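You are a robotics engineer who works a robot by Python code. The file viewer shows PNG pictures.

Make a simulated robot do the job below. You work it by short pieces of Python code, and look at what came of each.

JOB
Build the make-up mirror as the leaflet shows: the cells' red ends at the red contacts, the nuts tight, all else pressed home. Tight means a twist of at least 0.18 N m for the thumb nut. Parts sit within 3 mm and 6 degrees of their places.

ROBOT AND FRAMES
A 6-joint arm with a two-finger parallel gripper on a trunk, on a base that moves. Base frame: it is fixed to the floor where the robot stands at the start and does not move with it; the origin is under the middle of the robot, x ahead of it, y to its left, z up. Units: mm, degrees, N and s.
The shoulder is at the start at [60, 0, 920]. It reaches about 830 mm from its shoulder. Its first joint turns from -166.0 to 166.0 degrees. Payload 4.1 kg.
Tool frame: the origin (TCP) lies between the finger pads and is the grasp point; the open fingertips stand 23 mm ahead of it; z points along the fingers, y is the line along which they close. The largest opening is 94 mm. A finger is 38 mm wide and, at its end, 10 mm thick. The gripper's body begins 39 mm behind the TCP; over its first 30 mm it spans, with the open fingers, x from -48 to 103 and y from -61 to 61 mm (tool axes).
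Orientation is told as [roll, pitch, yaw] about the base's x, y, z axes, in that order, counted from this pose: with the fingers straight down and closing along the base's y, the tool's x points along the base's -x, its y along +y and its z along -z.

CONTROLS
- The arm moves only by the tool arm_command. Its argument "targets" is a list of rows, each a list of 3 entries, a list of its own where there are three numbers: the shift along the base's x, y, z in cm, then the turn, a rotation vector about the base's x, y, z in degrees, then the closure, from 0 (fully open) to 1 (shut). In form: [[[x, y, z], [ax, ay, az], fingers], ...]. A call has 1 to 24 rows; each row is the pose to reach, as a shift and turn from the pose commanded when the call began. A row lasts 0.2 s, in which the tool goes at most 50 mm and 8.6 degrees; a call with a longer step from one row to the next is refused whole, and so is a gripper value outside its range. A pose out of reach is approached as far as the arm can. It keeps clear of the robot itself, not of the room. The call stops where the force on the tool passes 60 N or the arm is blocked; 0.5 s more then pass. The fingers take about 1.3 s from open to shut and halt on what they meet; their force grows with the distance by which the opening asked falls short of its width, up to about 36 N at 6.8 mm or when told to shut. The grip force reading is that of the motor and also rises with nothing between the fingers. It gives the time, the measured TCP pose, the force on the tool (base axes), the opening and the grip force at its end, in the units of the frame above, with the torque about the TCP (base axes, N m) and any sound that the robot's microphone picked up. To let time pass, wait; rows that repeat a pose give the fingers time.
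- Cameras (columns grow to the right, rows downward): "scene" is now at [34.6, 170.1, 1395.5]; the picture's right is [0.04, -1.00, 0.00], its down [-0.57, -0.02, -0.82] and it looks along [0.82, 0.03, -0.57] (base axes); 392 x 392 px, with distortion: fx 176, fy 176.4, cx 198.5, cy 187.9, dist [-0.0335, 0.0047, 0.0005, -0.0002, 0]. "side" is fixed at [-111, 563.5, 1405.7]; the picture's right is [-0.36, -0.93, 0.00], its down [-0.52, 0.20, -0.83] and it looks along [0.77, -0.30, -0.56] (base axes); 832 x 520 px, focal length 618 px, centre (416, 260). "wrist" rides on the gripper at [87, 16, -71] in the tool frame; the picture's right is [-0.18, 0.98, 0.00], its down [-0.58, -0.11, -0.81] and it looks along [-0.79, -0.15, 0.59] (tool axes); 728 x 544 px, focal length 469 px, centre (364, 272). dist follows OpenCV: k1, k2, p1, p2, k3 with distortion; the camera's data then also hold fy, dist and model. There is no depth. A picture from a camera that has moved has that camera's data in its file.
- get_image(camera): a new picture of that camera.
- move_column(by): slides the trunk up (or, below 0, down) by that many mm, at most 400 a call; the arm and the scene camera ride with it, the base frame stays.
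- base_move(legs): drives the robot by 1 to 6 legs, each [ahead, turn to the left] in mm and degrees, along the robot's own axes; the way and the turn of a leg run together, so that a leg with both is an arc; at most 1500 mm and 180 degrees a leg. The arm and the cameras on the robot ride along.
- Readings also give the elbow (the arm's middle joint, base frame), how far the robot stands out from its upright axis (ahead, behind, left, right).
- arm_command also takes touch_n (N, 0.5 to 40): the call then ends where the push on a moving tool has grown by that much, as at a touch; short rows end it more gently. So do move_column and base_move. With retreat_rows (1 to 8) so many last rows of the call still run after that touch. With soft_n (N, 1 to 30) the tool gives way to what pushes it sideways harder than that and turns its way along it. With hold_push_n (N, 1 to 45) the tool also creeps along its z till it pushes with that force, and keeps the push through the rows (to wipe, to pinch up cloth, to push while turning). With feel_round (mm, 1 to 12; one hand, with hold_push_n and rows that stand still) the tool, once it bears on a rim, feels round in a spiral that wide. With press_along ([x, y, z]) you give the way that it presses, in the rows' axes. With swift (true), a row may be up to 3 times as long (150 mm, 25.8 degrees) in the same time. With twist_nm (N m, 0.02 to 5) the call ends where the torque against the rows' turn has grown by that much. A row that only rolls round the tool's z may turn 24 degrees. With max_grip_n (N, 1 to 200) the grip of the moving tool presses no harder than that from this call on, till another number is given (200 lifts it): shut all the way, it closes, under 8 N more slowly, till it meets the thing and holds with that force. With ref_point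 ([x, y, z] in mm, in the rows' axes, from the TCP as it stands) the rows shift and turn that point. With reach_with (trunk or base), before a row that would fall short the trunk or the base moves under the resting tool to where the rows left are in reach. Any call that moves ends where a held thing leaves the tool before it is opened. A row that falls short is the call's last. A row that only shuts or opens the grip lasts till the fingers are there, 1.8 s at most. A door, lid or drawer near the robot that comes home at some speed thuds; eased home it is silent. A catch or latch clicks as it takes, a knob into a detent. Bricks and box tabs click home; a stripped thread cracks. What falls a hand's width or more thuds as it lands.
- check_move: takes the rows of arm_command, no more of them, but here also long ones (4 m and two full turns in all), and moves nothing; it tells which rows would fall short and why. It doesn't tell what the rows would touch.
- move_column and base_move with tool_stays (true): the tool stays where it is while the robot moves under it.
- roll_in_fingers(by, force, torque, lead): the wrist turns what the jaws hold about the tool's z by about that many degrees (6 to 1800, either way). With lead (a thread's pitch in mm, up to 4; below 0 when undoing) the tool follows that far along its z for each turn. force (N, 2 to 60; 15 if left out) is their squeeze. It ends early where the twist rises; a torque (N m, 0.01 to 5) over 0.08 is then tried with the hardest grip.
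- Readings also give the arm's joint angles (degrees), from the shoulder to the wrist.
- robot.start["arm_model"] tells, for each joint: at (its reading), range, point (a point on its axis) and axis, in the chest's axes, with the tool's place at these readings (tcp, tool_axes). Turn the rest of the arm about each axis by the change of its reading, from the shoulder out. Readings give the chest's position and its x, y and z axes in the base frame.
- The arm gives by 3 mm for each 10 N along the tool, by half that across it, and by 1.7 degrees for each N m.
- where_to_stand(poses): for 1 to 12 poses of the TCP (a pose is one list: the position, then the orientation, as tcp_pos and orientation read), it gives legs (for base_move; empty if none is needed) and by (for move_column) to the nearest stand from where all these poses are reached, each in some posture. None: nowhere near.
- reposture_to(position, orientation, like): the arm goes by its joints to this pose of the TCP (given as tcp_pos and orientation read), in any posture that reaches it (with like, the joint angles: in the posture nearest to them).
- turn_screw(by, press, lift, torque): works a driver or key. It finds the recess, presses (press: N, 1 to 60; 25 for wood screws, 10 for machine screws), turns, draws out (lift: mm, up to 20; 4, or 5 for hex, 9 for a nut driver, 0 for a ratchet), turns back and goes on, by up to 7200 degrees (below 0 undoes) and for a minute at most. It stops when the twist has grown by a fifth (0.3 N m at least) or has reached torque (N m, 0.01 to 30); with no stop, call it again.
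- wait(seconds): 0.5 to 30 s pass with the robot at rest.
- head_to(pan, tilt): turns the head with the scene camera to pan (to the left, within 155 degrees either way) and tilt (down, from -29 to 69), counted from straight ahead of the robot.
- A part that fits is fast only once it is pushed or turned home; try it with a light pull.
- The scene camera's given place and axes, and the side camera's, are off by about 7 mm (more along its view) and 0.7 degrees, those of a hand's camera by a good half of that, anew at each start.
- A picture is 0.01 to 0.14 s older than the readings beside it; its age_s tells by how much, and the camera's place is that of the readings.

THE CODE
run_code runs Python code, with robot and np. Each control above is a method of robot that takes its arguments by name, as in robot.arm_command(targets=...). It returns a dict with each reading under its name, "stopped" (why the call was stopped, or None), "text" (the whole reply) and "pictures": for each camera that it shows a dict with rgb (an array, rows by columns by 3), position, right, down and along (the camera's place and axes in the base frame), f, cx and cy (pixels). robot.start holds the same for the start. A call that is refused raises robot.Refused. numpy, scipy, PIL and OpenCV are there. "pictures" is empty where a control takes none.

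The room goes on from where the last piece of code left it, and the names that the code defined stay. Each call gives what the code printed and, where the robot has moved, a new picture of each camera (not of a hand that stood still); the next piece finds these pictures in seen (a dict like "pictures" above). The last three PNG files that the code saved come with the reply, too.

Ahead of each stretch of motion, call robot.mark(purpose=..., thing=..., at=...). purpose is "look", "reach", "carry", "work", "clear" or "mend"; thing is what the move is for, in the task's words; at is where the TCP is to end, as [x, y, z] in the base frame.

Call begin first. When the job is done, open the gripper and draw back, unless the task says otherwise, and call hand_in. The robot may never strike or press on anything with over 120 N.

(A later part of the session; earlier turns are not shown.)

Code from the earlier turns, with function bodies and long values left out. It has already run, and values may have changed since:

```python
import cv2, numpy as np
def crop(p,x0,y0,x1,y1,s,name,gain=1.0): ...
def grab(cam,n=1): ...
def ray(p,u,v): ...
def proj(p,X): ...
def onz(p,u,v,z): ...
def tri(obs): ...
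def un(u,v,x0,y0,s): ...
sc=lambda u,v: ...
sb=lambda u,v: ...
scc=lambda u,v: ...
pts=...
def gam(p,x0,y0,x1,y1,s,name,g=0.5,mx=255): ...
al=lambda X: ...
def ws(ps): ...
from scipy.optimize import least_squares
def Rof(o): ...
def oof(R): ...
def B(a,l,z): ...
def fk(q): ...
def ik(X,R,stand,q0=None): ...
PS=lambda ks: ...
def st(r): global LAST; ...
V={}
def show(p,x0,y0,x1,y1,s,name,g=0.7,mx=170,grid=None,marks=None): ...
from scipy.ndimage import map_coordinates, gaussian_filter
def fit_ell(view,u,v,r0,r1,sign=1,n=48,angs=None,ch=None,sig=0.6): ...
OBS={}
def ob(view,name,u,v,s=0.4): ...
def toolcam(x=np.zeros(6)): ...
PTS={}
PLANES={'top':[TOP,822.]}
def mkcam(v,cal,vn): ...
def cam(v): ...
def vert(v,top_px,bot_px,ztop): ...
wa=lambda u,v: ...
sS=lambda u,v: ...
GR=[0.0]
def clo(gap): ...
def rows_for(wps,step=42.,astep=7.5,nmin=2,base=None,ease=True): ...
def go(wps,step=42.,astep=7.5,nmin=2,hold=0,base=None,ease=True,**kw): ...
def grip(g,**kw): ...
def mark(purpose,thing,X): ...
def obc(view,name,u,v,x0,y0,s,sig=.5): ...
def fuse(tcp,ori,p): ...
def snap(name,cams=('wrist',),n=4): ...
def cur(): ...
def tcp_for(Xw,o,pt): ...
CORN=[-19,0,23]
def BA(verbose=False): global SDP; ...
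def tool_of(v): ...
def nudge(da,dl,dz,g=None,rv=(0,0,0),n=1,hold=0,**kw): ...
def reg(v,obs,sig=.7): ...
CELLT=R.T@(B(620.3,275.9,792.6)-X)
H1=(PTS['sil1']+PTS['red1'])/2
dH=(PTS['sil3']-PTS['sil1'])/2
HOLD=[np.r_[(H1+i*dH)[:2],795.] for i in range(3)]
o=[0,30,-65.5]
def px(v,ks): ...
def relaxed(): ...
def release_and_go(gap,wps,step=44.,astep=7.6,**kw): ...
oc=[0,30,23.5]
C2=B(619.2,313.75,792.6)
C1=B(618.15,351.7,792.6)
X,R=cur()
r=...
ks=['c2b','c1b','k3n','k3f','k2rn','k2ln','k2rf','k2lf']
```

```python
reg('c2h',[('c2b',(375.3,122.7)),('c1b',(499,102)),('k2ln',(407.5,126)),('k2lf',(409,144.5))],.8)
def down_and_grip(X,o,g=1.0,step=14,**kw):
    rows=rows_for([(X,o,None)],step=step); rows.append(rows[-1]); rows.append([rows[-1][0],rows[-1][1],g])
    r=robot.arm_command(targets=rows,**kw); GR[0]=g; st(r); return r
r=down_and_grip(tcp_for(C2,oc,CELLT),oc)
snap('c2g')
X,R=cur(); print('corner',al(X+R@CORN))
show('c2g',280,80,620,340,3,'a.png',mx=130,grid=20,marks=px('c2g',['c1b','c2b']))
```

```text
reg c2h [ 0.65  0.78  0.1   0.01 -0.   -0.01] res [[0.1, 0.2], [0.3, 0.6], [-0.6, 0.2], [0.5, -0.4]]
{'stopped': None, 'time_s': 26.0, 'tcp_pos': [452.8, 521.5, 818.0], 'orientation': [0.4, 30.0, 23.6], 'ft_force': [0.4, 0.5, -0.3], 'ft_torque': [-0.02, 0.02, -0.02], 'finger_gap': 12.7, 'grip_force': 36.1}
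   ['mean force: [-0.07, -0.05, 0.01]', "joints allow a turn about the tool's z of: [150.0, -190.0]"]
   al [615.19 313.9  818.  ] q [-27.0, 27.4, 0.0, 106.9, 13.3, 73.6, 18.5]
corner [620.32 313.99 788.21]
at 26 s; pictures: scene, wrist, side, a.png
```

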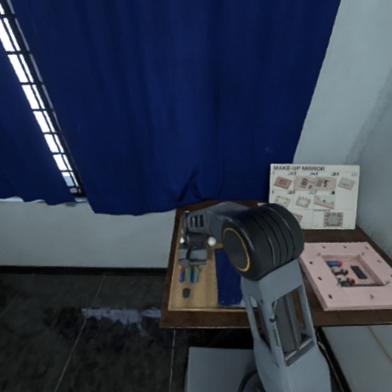

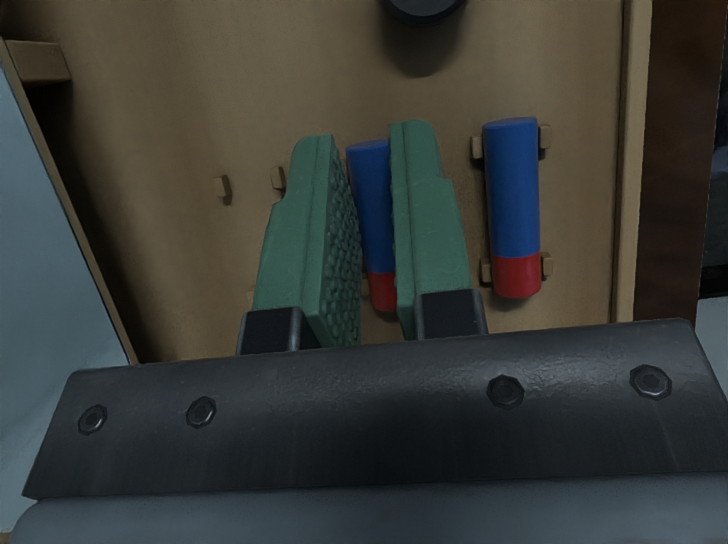

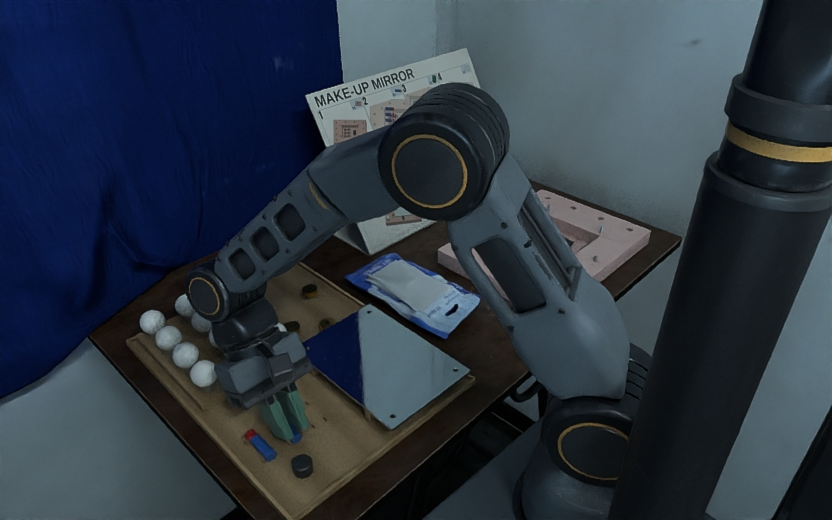

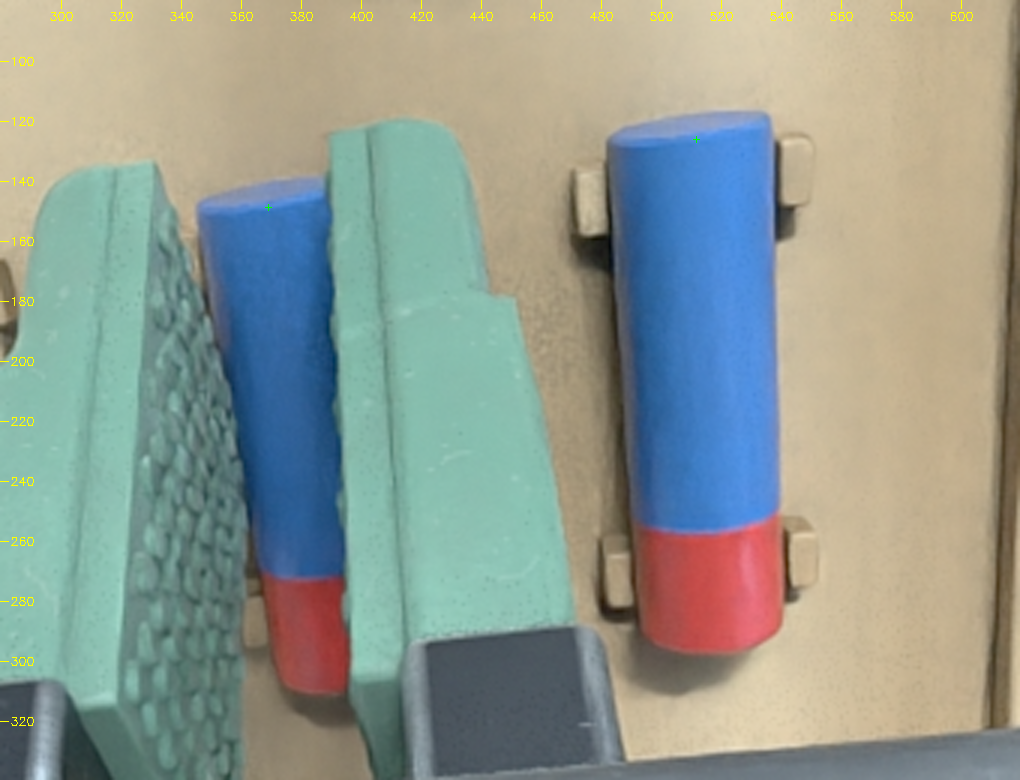

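```python
reg('c2g',[('c1b',(509.3,122)),('c2b',(369.5,144.3))],.6)
X,R=tool_of('c2g'); CT2=R.T@(C2-X); CT2[1]=0; print(CT2)
op=[0,30,-65.5]
mark('carry','cell',tcp_for(HOLD[1],op,CT2))
r=go([(X+B(0,-3,42),None,None),(B(630,170,905),[0,30,5],None),(B(642,-130,897),[0,30,-55],None),(tcp_for(HOLD[1]+[0,0,40],op,CT2),op,None),(tcp_for(HOLD[1]+[0,0,14],op,CT2),op,None)],step=44,astep=7.6)
snap('h2l')
ks=['sil1','sil2','sil3','cNl','cFl','cNr','cFr','red1','hF2','sNL']
print(px('h2l',ks))
show('h2l',200,60,560,350,3.4,'a.png',mx=150,grid=20,marks=px('h2l',ks))
X,R=tool_of('h2l'); print('cell now',al(X+R@CT2),al(HOLD[1]))
```

```text
reg c2g [ 0.79  0.46  1.08  0.    0.   -0.  ] res [[1.0, 0.0], [-1.0, 0.4]]
[-15.58   0.    21.15]
{'stopped': None, 'time_s': 30.1, 'tcp_pos': [685.8, 32.3, 834.5], 'orientation': [-0.1, 29.9, -65.2], 'ft_force': [-0.2, -0.1, 0.6], 'ft_torque': [0.02, -0.04, 0.0], 'finger_gap': 12.7, 'grip_force': 35.7}
   ["joints allow a turn about the tool's z of: [140.0, -200.0]"]
   al [ 647.96 -226.96  834.5 ] q [51.4, 42.8, 0.0, 77.4, 16.9, 85.2, 30.4]
[[259.68 139.76]
 [371.25 122.48]
 [491.9  103.86]
 [245.23 177.85]
 [297.41 169.89]
 [268.7  268.25]
 [319.04 262.72]
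 [298.23 300.31]
 [763.96 133.67]
 [101.4   50.99]]
cell now [ 647.18 -229.6   808.06] [ 647.4  -227.98  795.  ]
at 30 s; pictures: scene, wrist, side, a.png
```

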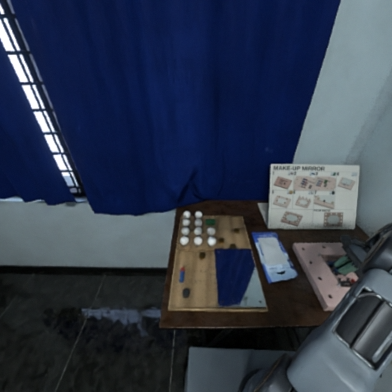

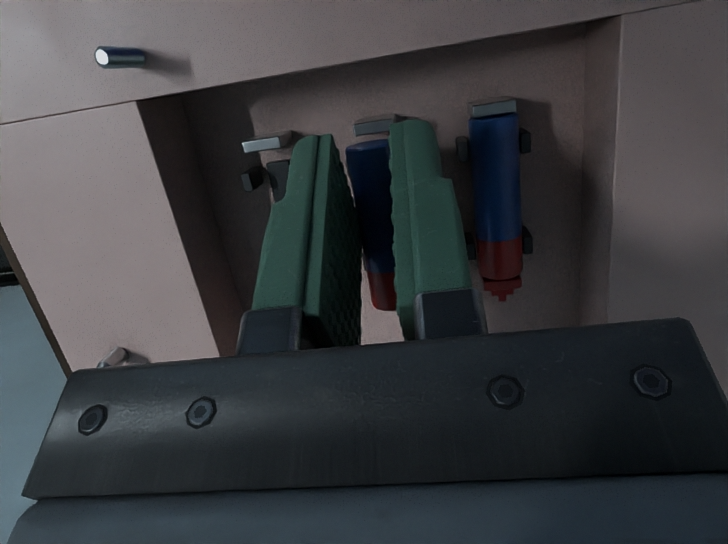

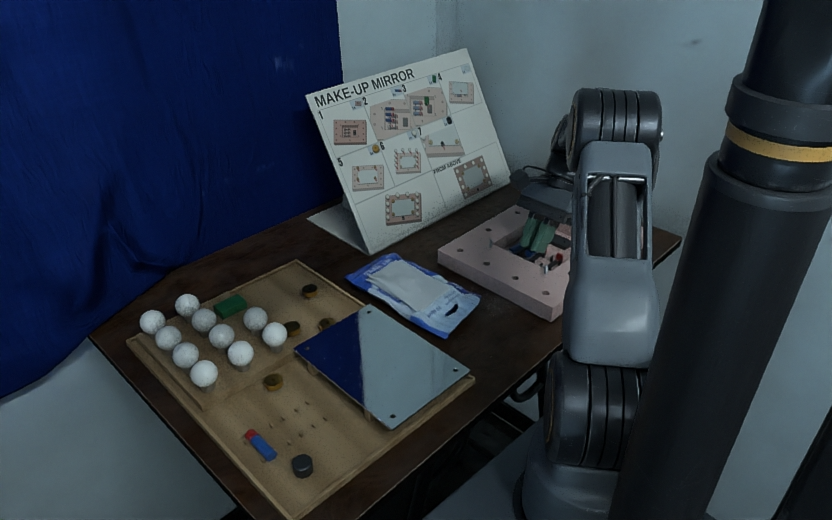

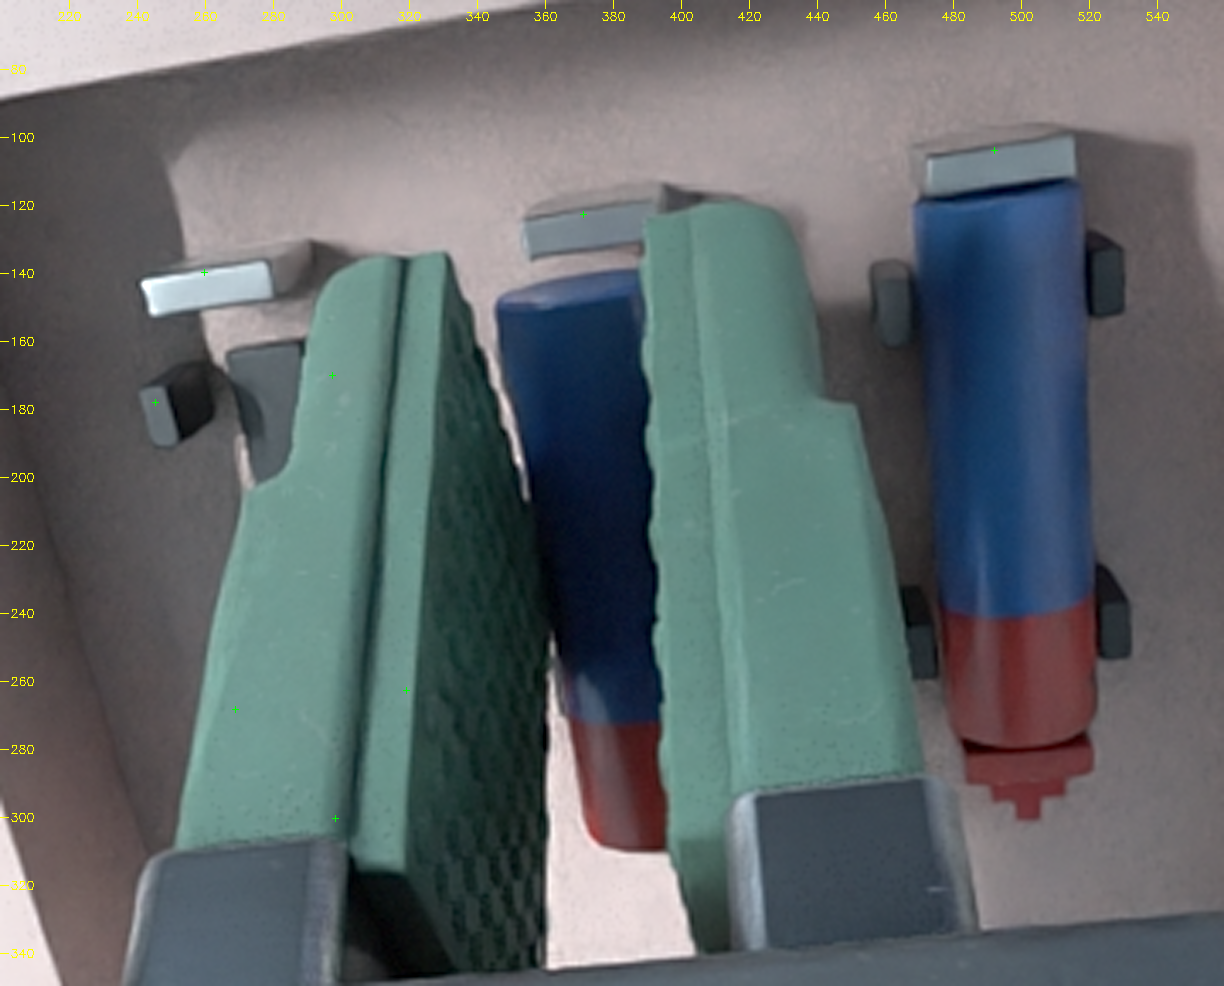

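```python
reg('h2l',[('sil1',un(208,289,200,60,3.4)),('sil3',un(1000,166,200,60,3.4)),('cNl',un(159,415,200,60,3.4)),('sNL',(102,56.5))],.7)
X,R=tool_of('h2l'); e=al(HOLD[1]-(X+R@CT2)); print(e)
def press(e,over,first=2.,n=6,touch=15,**kw):
    rows=[[(B(e[0],e[1],-first)/10).tolist(),[0,0,0],GR[0]]]
    tot=e[2]-over
    rows+=[[(B(e[0],e[1],-first+(tot+first)*(i+1)/n)/10).tolist(),[0,0,0],GR[0]] for i in range(n)]
    r=robot.arm_command(targets=rows,touch_n=touch,**kw); st(r); return r
mark('work','cell',tcp_for(HOLD[1],op,CT2))
r=press(e,6)
X,R=cur(); print('cell now',al(X+R@CT2))
```

```text
reg h2l [-0.72  0.98 -0.7  -0.    0.   -0.01] res [[-0.1, -0.6], [-0.4, -0.1], [-0.2, 0.2], [0.4, -0.2]]
[  0.53   0.44 -12.36]
{'stopped': None, 'time_s': 31.8, 'tcp_pos': [684.7, 33.9, 819.7], 'orientation': [0.0, 30.0, -65.0], 'ft_force': [-1.6, 2.5, 13.5], 'ft_torque': [0.1, 0.06, 0.0], 'finger_gap': 12.7, 'grip_force': 35.6}
   ["joints allow a turn about the tool's z of: [140.0, -200.0]", 'heard: snap']
   al [ 647.54 -225.06  819.7 ] q [51.3, 44.0, 0.0, 77.7, 17.1, 83.8, 29.9]
cell now [ 647.03 -228.28  794.06]
at 32 s; pictures: scene, wrist, side
```

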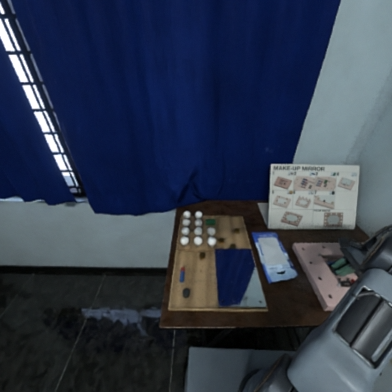

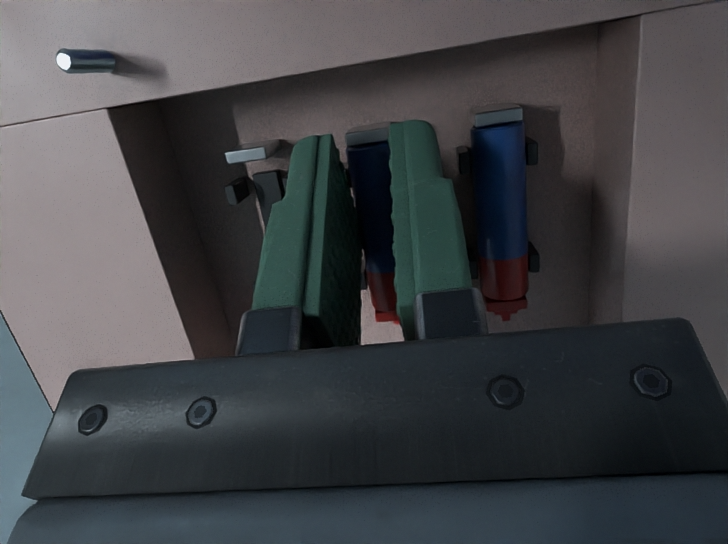

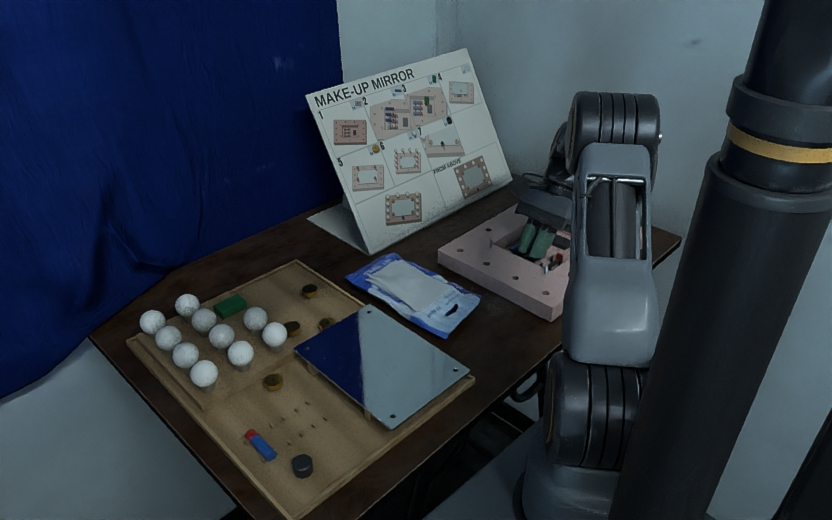

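```python
X,R=cur()
mark('reach','cell',tcp_for(C1,oc,CELLT))
r=release_and_go(19,[(X+[0,0,48],None,None),(B(640,-120,900),[0,30,-50],clo(26)),(B(622,225,900),[0,30,12],clo(26)),(tcp_for(C1+[0,0,24],oc,CELLT),oc,clo(26))],step=46)
snap('c1h')
print(px('c1h',['c1b','k2ln']))
show('c1h',220,0,560,310,3,'a.png',mx=130,grid=20,marks=px('c1h',['c1b','k2ln','k2rn','k2rf']))
```

```text
{'stopped': None, 'time_s': 37.0, 'tcp_pos': [440.2, 558.2, 841.2], 'orientation': [-0.4, 29.8, 23.1], 'ft_force': [0.2, 0.6, -0.5], 'ft_torque': [0.02, -0.02, -0.02], 'finger_gap': 26.2, 'grip_force': 0.0}
   ["joints allow a turn about the tool's z of: [150.0, -190.0]"]
   al [617.25 352.65 841.2 ] q [-31.3, 28.0, 0.0, 101.0, 14.5, 78.0, 23.6]
[[372.04 128.18]
 [290.51 149.6 ]]
at 37 s; pictures: scene, wrist, side, a.png
```

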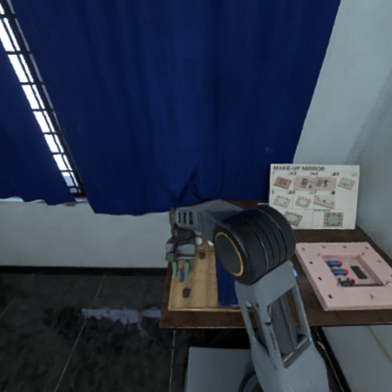

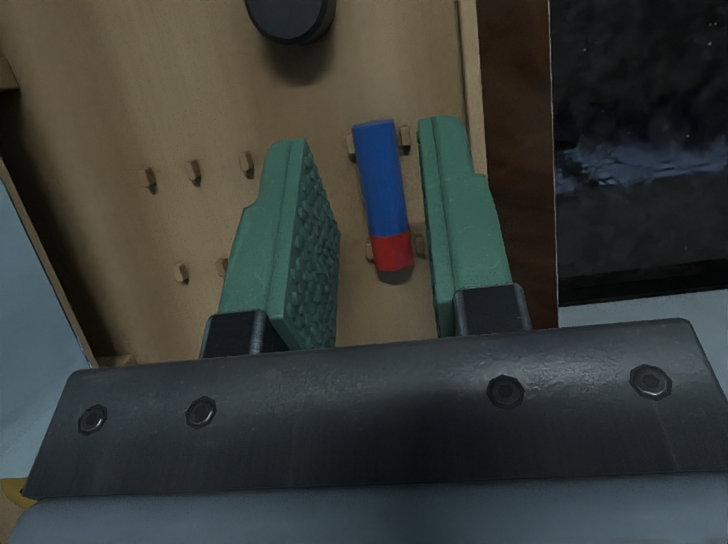

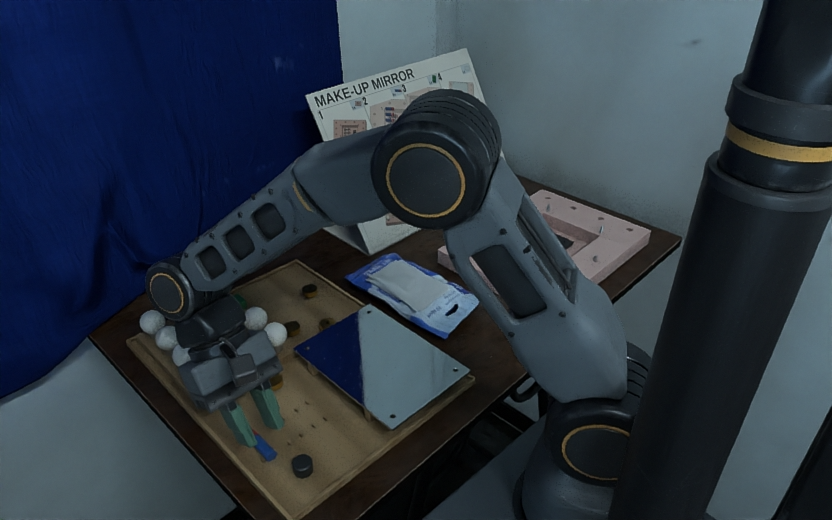

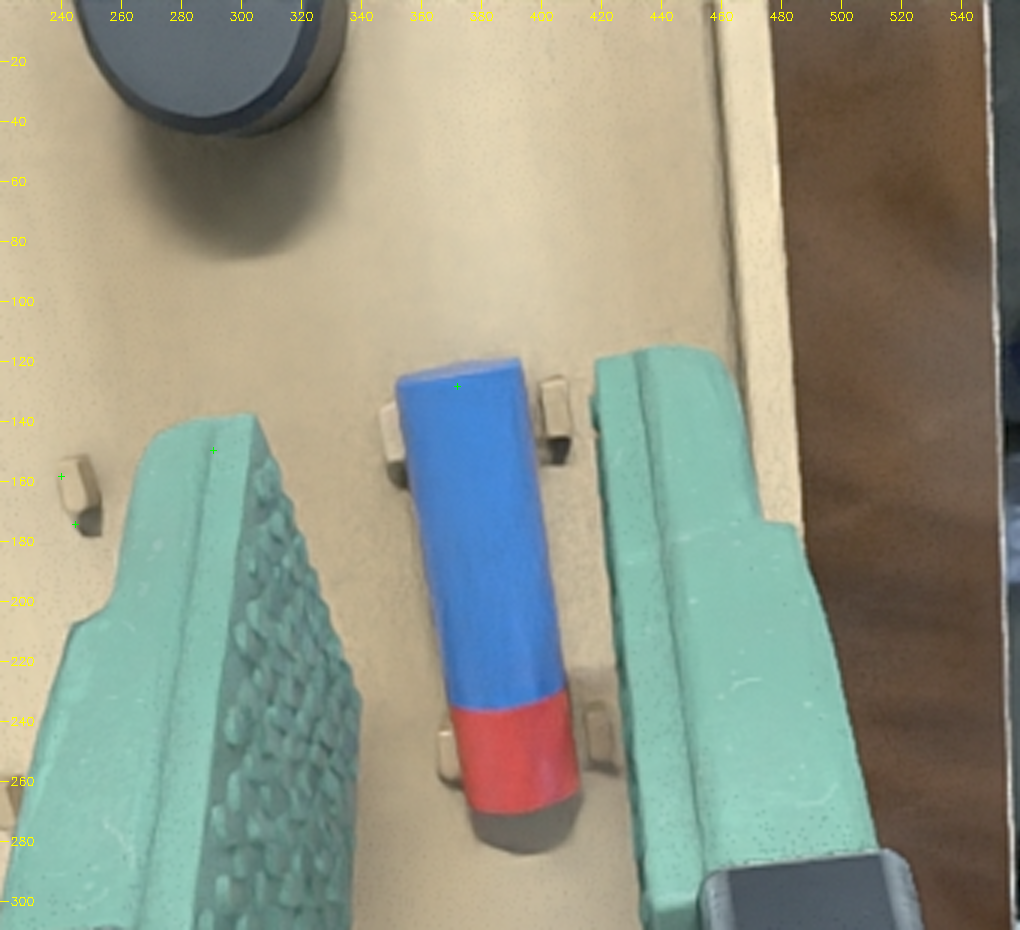

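```python
reg('c1h',[('c1b',(372.5,123.2)),('k2rn',(242,153.3)),('k2rf',(245.5,170.5))],.7)
r=down_and_grip(tcp_for(C1+B(.5,0,0),oc,CELLT),oc)
snap('c1g')
show('c1g',260,100,460,330,4,'a.png',mx=130,grid=20,marks=px('c1g',['c1b','k2ln']))
```

```text
reg c1h [ 1.35  0.05  0.62 -0.   -0.01  0.  ] res [[0.6, 0.4], [-0.9, 0.7], [0.1, -0.4]]
{'stopped': None, 'time_s': 38.5, 'tcp_pos': [439.8, 556.3, 816.8], 'orientation': [0.2, 30.0, 23.7], 'ft_force': [-0.5, 1.1, -0.3], 'ft_torque': [0.04, 0.01, 0.0], 'finger_gap': 12.7, 'grip_force': 35.8}
   ['mean force: [-0.31, 0.16, 0.05]', "joints allow a turn about the tool's z of: [150.0, -190.0]"]
   al [616.17 351.04 816.8 ] q [-31.2, 30.2, 0.0, 102.4, 15.0, 74.6, 21.9]
at 39 s; pictures: scene, wrist, side, a.png
```

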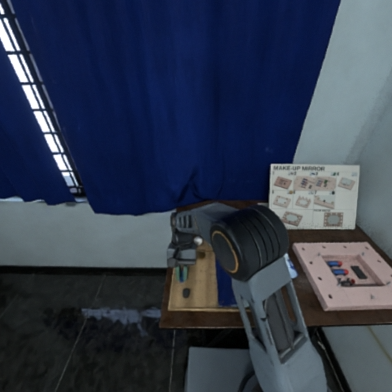

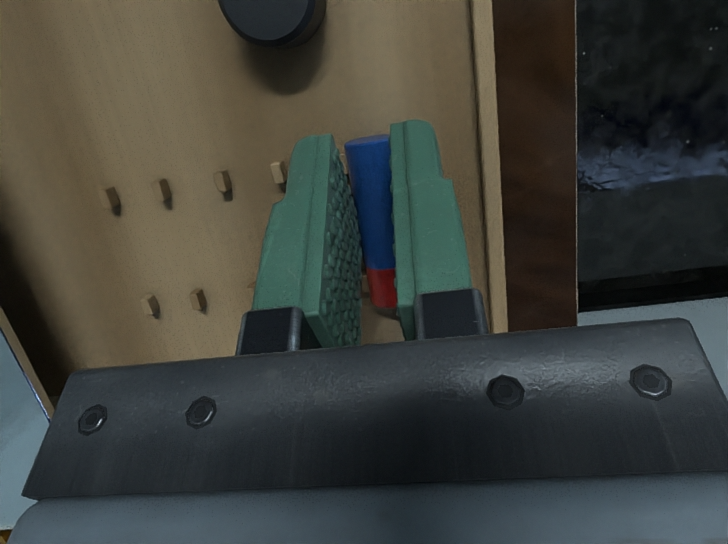

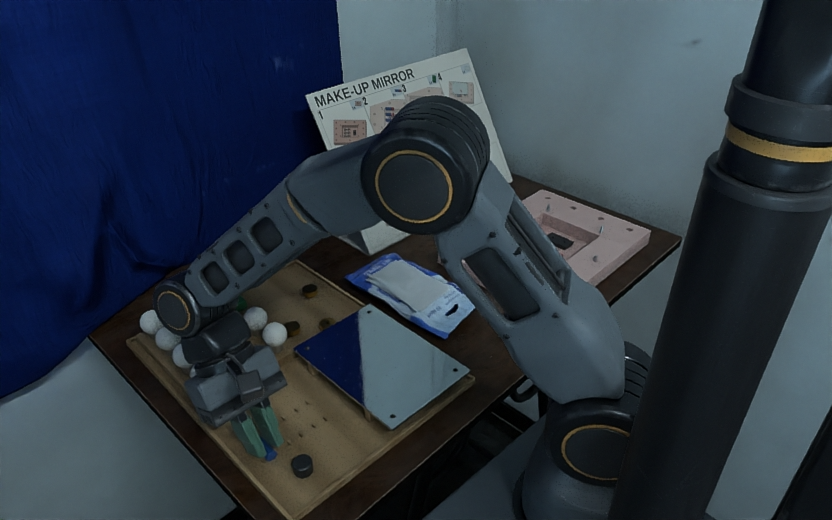

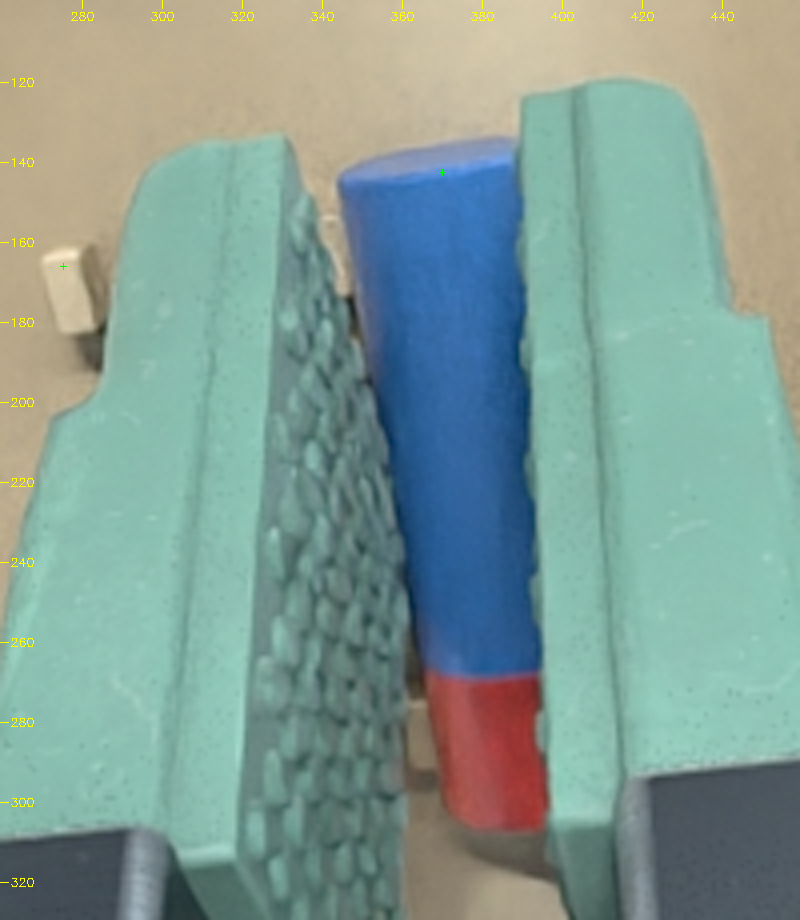

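```python
X,R=cur()
mark('carry','cell',tcp_for(HOLD[0],op,CELLT))
r=go([(X+B(0,-3,42),None,None),(B(622,200,905),[0,30,7],None),(B(615,-130,897),[0,30,-55],None),(tcp_for(HOLD[0]+[0,0,40],op,CELLT),op,None),(tcp_for(HOLD[0]+[0,0,14],op,CELLT),op,None)],step=45,astep=7.6)
snap('h1l')
ks=['sil1','sil2','sil3','sNL','shaft']
print(px('h1l',ks))
show('h1l',190,20,670,360,2.8,'a.png',mx=150,grid=20,marks=px('h1l',ks))
X,R=tool_of('h1l'); print('cell now',al(X+R@CELLT),al(HOLD[0]))
```

```text
{'stopped': None, 'time_s': 42.8, 'tcp_pos': [654.5, 18.1, 833.7], 'orientation': [0.4, 29.9, -65.2], 'ft_force': [0.5, 0.5, 0.2], 'ft_torque': [0.01, 0.0, -0.03], 'finger_gap': 12.6, 'grip_force': 36.0}
   ["joints allow a turn about the tool's z of: [140.0, -200.0]"]
   al [ 613.62 -228.4   833.7 ] q [54.4, 39.3, 0.0, 83.3, 16.1, 83.3, 27.2]
[[369.24 123.37]
 [489.55 104.06]
 [619.81  83.23]
 [234.96  25.91]
 [197.85 358.96]]
cell now [ 613.55 -229.64  808.46] [ 613.43 -229.46  795.  ]
at 43 s; pictures: scene, wrist, side, a.png
```

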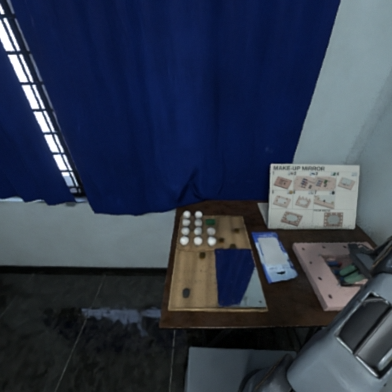

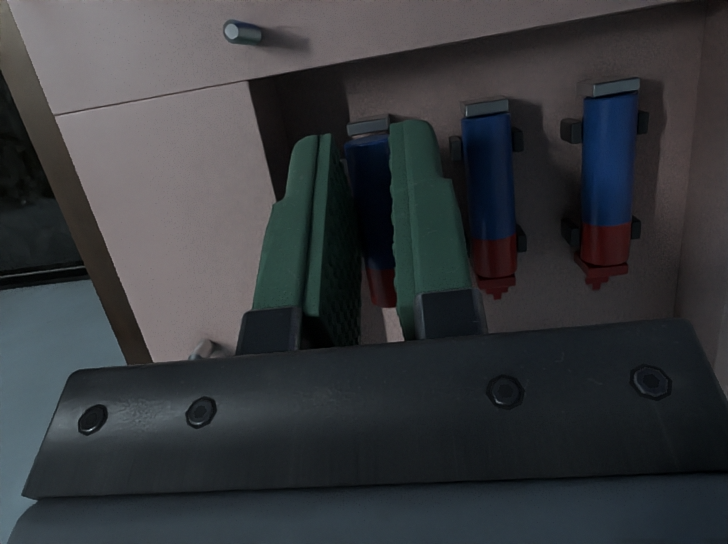

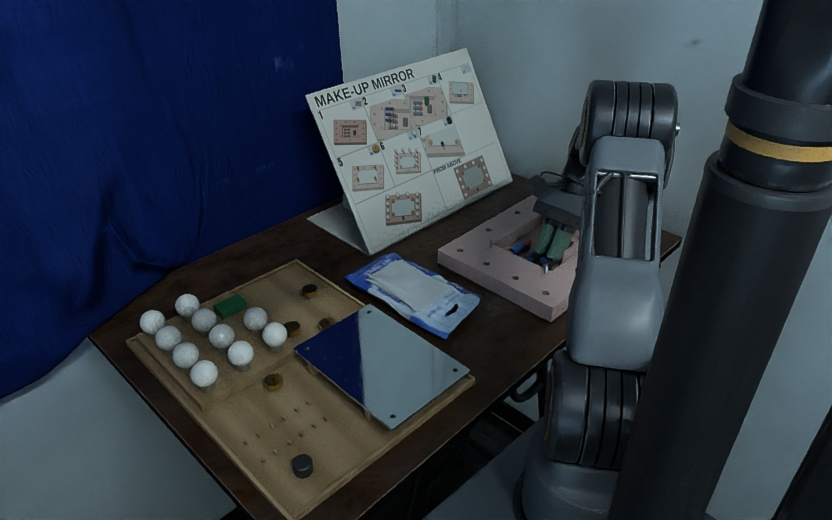

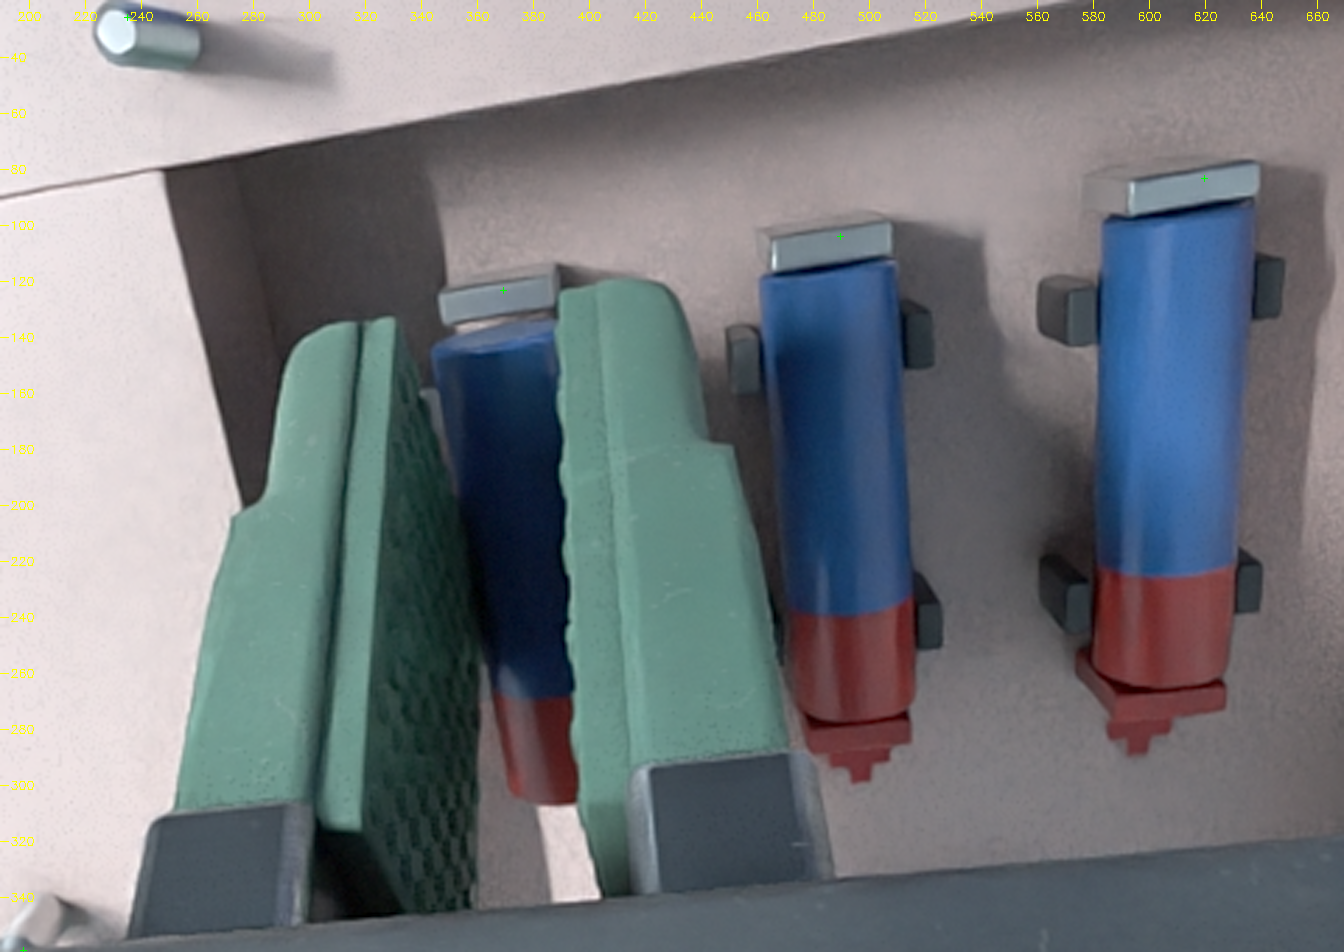

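```python
for nm,(u,v) in {'sil1':(499,299),'sil2':(831,247),'sil3':(1194,188),'sNL':(116,31),'wNL':(163,170)}.items(): obc('h1l',nm,u,v,190,20,2.8,.7)
reg('h1l',[(k,OBS[('h1l',k)][:2]) for k in('sil1','sil2','sil3','sNL','wNL')],.7)
X,R=tool_of('h1l'); e=al(HOLD[0]-(X+R@CELLT)); print(e)
mark('work','cell',tcp_for(HOLD[0],op,CELLT))
r=press(e,6)
X,R=cur(); print('cell now',al(X+R@CELLT))
show('s_side',195,275,345,345,8,'a.png',mx=130,grid=10)
```

```text
reg h1l [ 0.54  1.06 -0.35 -0.   -0.   -0.  ] res [[-1.5, 0.2], [-0.0, -0.4], [0.4, -0.0], [0.3, -0.5], [1.1, 0.4]]
[ -1.02  -0.6  -13.11]
{'stopped': None, 'time_s': 44.5, 'tcp_pos': [654.6, 18.6, 818.6], 'orientation': [0.5, 29.9, -64.9], 'ft_force': [-3.0, 4.8, 14.2], 'ft_torque': [0.09, 0.03, 0.01], 'finger_gap': 12.6, 'grip_force': 36.3}
   ["joints allow a turn about the tool's z of: [140.0, -190.0]", 'heard: snap']
   al [ 613.9  -227.97  818.6 ] q [54.5, 40.7, 0.0, 83.6, 16.2, 81.8, 26.5]
cell now [ 613.14 -229.62  793.69]
at 45 s; pictures: scene, wrist, side, a.png
```

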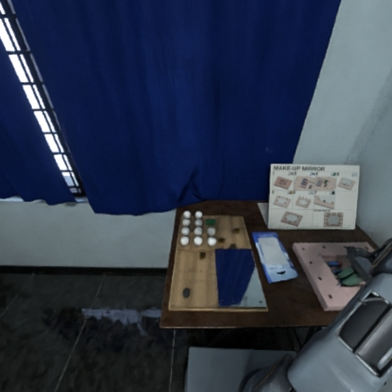

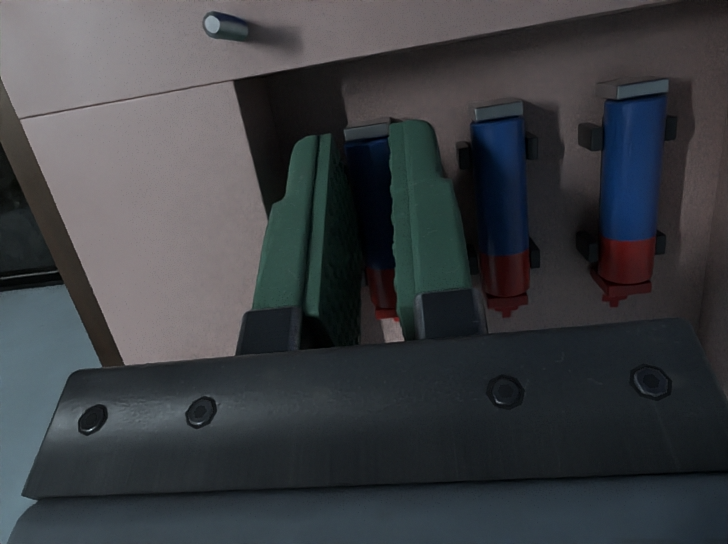

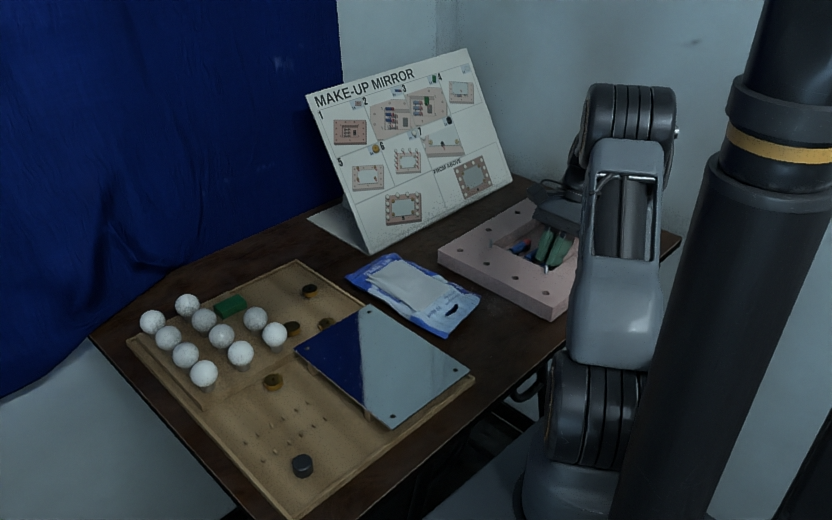

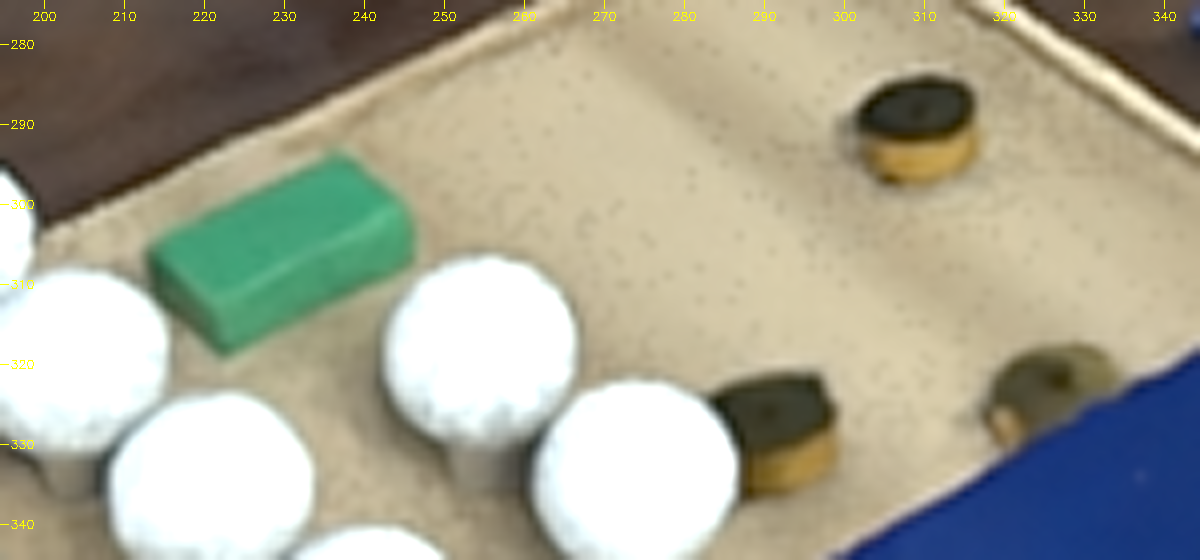

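```python
def fit_circ(view,u,v,r0,r1,sign=-1,angs=None,ch=None):
    p=V[view]; g=gaussian_filter(p['f32'].mean(2) if ch is None else p['f32']@np.array(ch,np.float32),.6)
    for it in range(2):
        E=[]
        for t in np.radians(np.arange(0,360,7.5) if angs is None else angs):
            rs=np.arange(r0,r1,0.1); pr=map_coordinates(g,[v+rs*np.sin(t),u+rs*np.cos(t)],order=3,prefilter=False,mode='nearest')
            i=np.argmax(sign*np.gradient(pr)); E.append((u+rs[i]*np.cos(t),v+rs[i]*np.sin(t)))
        E=np.array(E); s=least_squares(lambda x:np.hypot(*(E-x[:2]).T)-x[2],[u,v,(r0+r1)/2],loss='cauchy',f_scale=.4); u,v=s.x[:2]
    return s.x
for i in range(10):
    k='b%d'%i; x=fit_circ('s_side',*pts[k][1][1:],9.5,16); ob('s_side',k,*x[:2],.35); pts[k+'r']=x[2]
    ob('s_scene',k,*pts[k][0][1:],.4)
for k,(u,v) in {'b0':(171,321),'b1':(178,253),'b2':(184,188),'b3':(187,135),'b4':(266,321),'b5':(267,253),'b6':(269,190),'b7':(269,137),'b8':(363,324),'b9':(358,254),'hL3':(1059,473),'hL4':(1004,377),'hL2':(1119,584),'hF2':(1147,363),'mFL':(387,380),'mFR':(639,380),'mNL':(409,777),'mNR':(744,786),'mhNR':(700,747),'gtop':(353,186)}.items(): obc('w1_scene',k,u,v,160,195,7,.4)
for k,kk in {'hL1':'hole_NL','hL2':'hole_L2','hL3':'hole_L3','fFL':'fr_FL','fFR':'fr_FR','mFL':'mir_FL','mFR':'mir_FR','mNL':'mir_NL'}.items(): ob('s_scene',k,*pts[kk][0][1:],.6)
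obc('s_side','gtop',280,231,195,275,8,.4)
PLANES['bulb']=[{'b%d'%i for i in range(10)},822.]
for i in range(10): PTS['b%d'%i]=onz(cam('s_side'),*OBS[('s_side','b%d'%i)][:2],825)
BA()
cs=cam('s_side')
for i in range(10):
    k='b%d'%i; print(k,al(PTS[k]),SDP[k],'dia',(2*pts[k+'r']/618*((PTS[k]-cs['position'])@cs['along'])).round(1))
print(al(PTS['gtop']),SDP['gtop'])
zg=PTS['gtop'][2]
for u,v in [(150,253),(338,152),(410,205),(222,313)]: print(al(onz(cs,*un(u,v,195,275,8),zg)))
print(vert('s_side',un(222,313,195,275,8),un(224,355,195,275,8),zg))
```

```text
cost 44.3 w [ 0.21 -1.55 -0.93  0.16  0.26  0.36] sd [0.51 0.22 0.58 0.07 0.1  0.09] planes {'top': 810.34, 'mir': 809.71, 'cell': 792.58, 'chock': 790.03, 'sil': 799.11, 'clip': 795.28, 'stud': 825.0, 'bed': 788.03, 'bulb': 831.17} [0.8  0.8  0.91 0.93 0.81 0.81 0.79 0.87 2.02]
  c3t rms 0.63 [ 0.02  0.47  0.54  0.    0.   -0.01] [('k2lf', [1.9, -0.3])]
b0 [738.02 356.28 831.17] [2.23 0.85 2.02] dia 34.8
b1 [787.52 357.61 831.17] [2.36 0.94 2.02] dia 34.4
b2 [837.42 358.93 831.17] [2.52 1.05 2.02] dia 35.1
b3 [888.   360.53 831.17] [2.67 1.17 2.02] dia 34.9
b4 [739.6  301.85 831.17] [2.27 0.75 2.02] dia 34.5
b5 [789.61 303.23 831.17] [2.4  0.83 2.02] dia 34.4
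b6 [839.18 304.26 831.17] [2.57 0.93 2.02] dia 33.8
b7 [889.2  305.7  831.17] [2.72 1.03 2.02] dia 34.6
b8 [740.88 247.41 831.17] [2.33 0.71 2.02] dia 33.9
b9 [790.49 248.64 831.17] [2.46 0.77 2.02] dia 33.8
[862.63 250.89 819.23] [6.18 0.96 4.68]
[873.96 272.3  819.23]
[877.82 229.99 819.23]
[852.97 228.59 819.23]
[847.93 271.37 819.23]
(np.float64(-9.7), np.float64(0.9))
at 45 s; pictures: none, as the robot has not moved
```

```python
X,R=cur()
og=[0,0,-65]
mark('reach','green board',B(868,249,826))
r=release_and_go(19,[(X+[0,0,48],None,None),(B(660,-110,905),[0,20,-65],clo(35)),(B(790,140,915),[0,5,-65],clo(44)),(B(868,255,886),og,clo(44))],step=45)
snap('gh',('wrist','side'))
show('gh',150,0,620,340,2.8,'a.png',mx=130,grid=20,marks=px('gh',['gtop','b8','b9','b6','b7']))
```

```text
{'stopped': None, 'time_s': 49.2, 'tcp_pos': [709.2, 562.8, 886.3], 'orientation': [-0.2, 0.1, -65.4], 'ft_force': [-0.2, -0.8, 0.3], 'ft_torque': [0.03, 0.0, 0.0], 'finger_gap': 44.2, 'grip_force': 0.1}
   ["joints allow a turn about the tool's z of: [70.0, -270.0]"]
   al [868.39 256.15 886.3 ] q [-14.3, 43.7, 0.0, 62.2, 0.0, 74.2, 101.7]
at 49 s; pictures: scene, wrist, side, a.png
```

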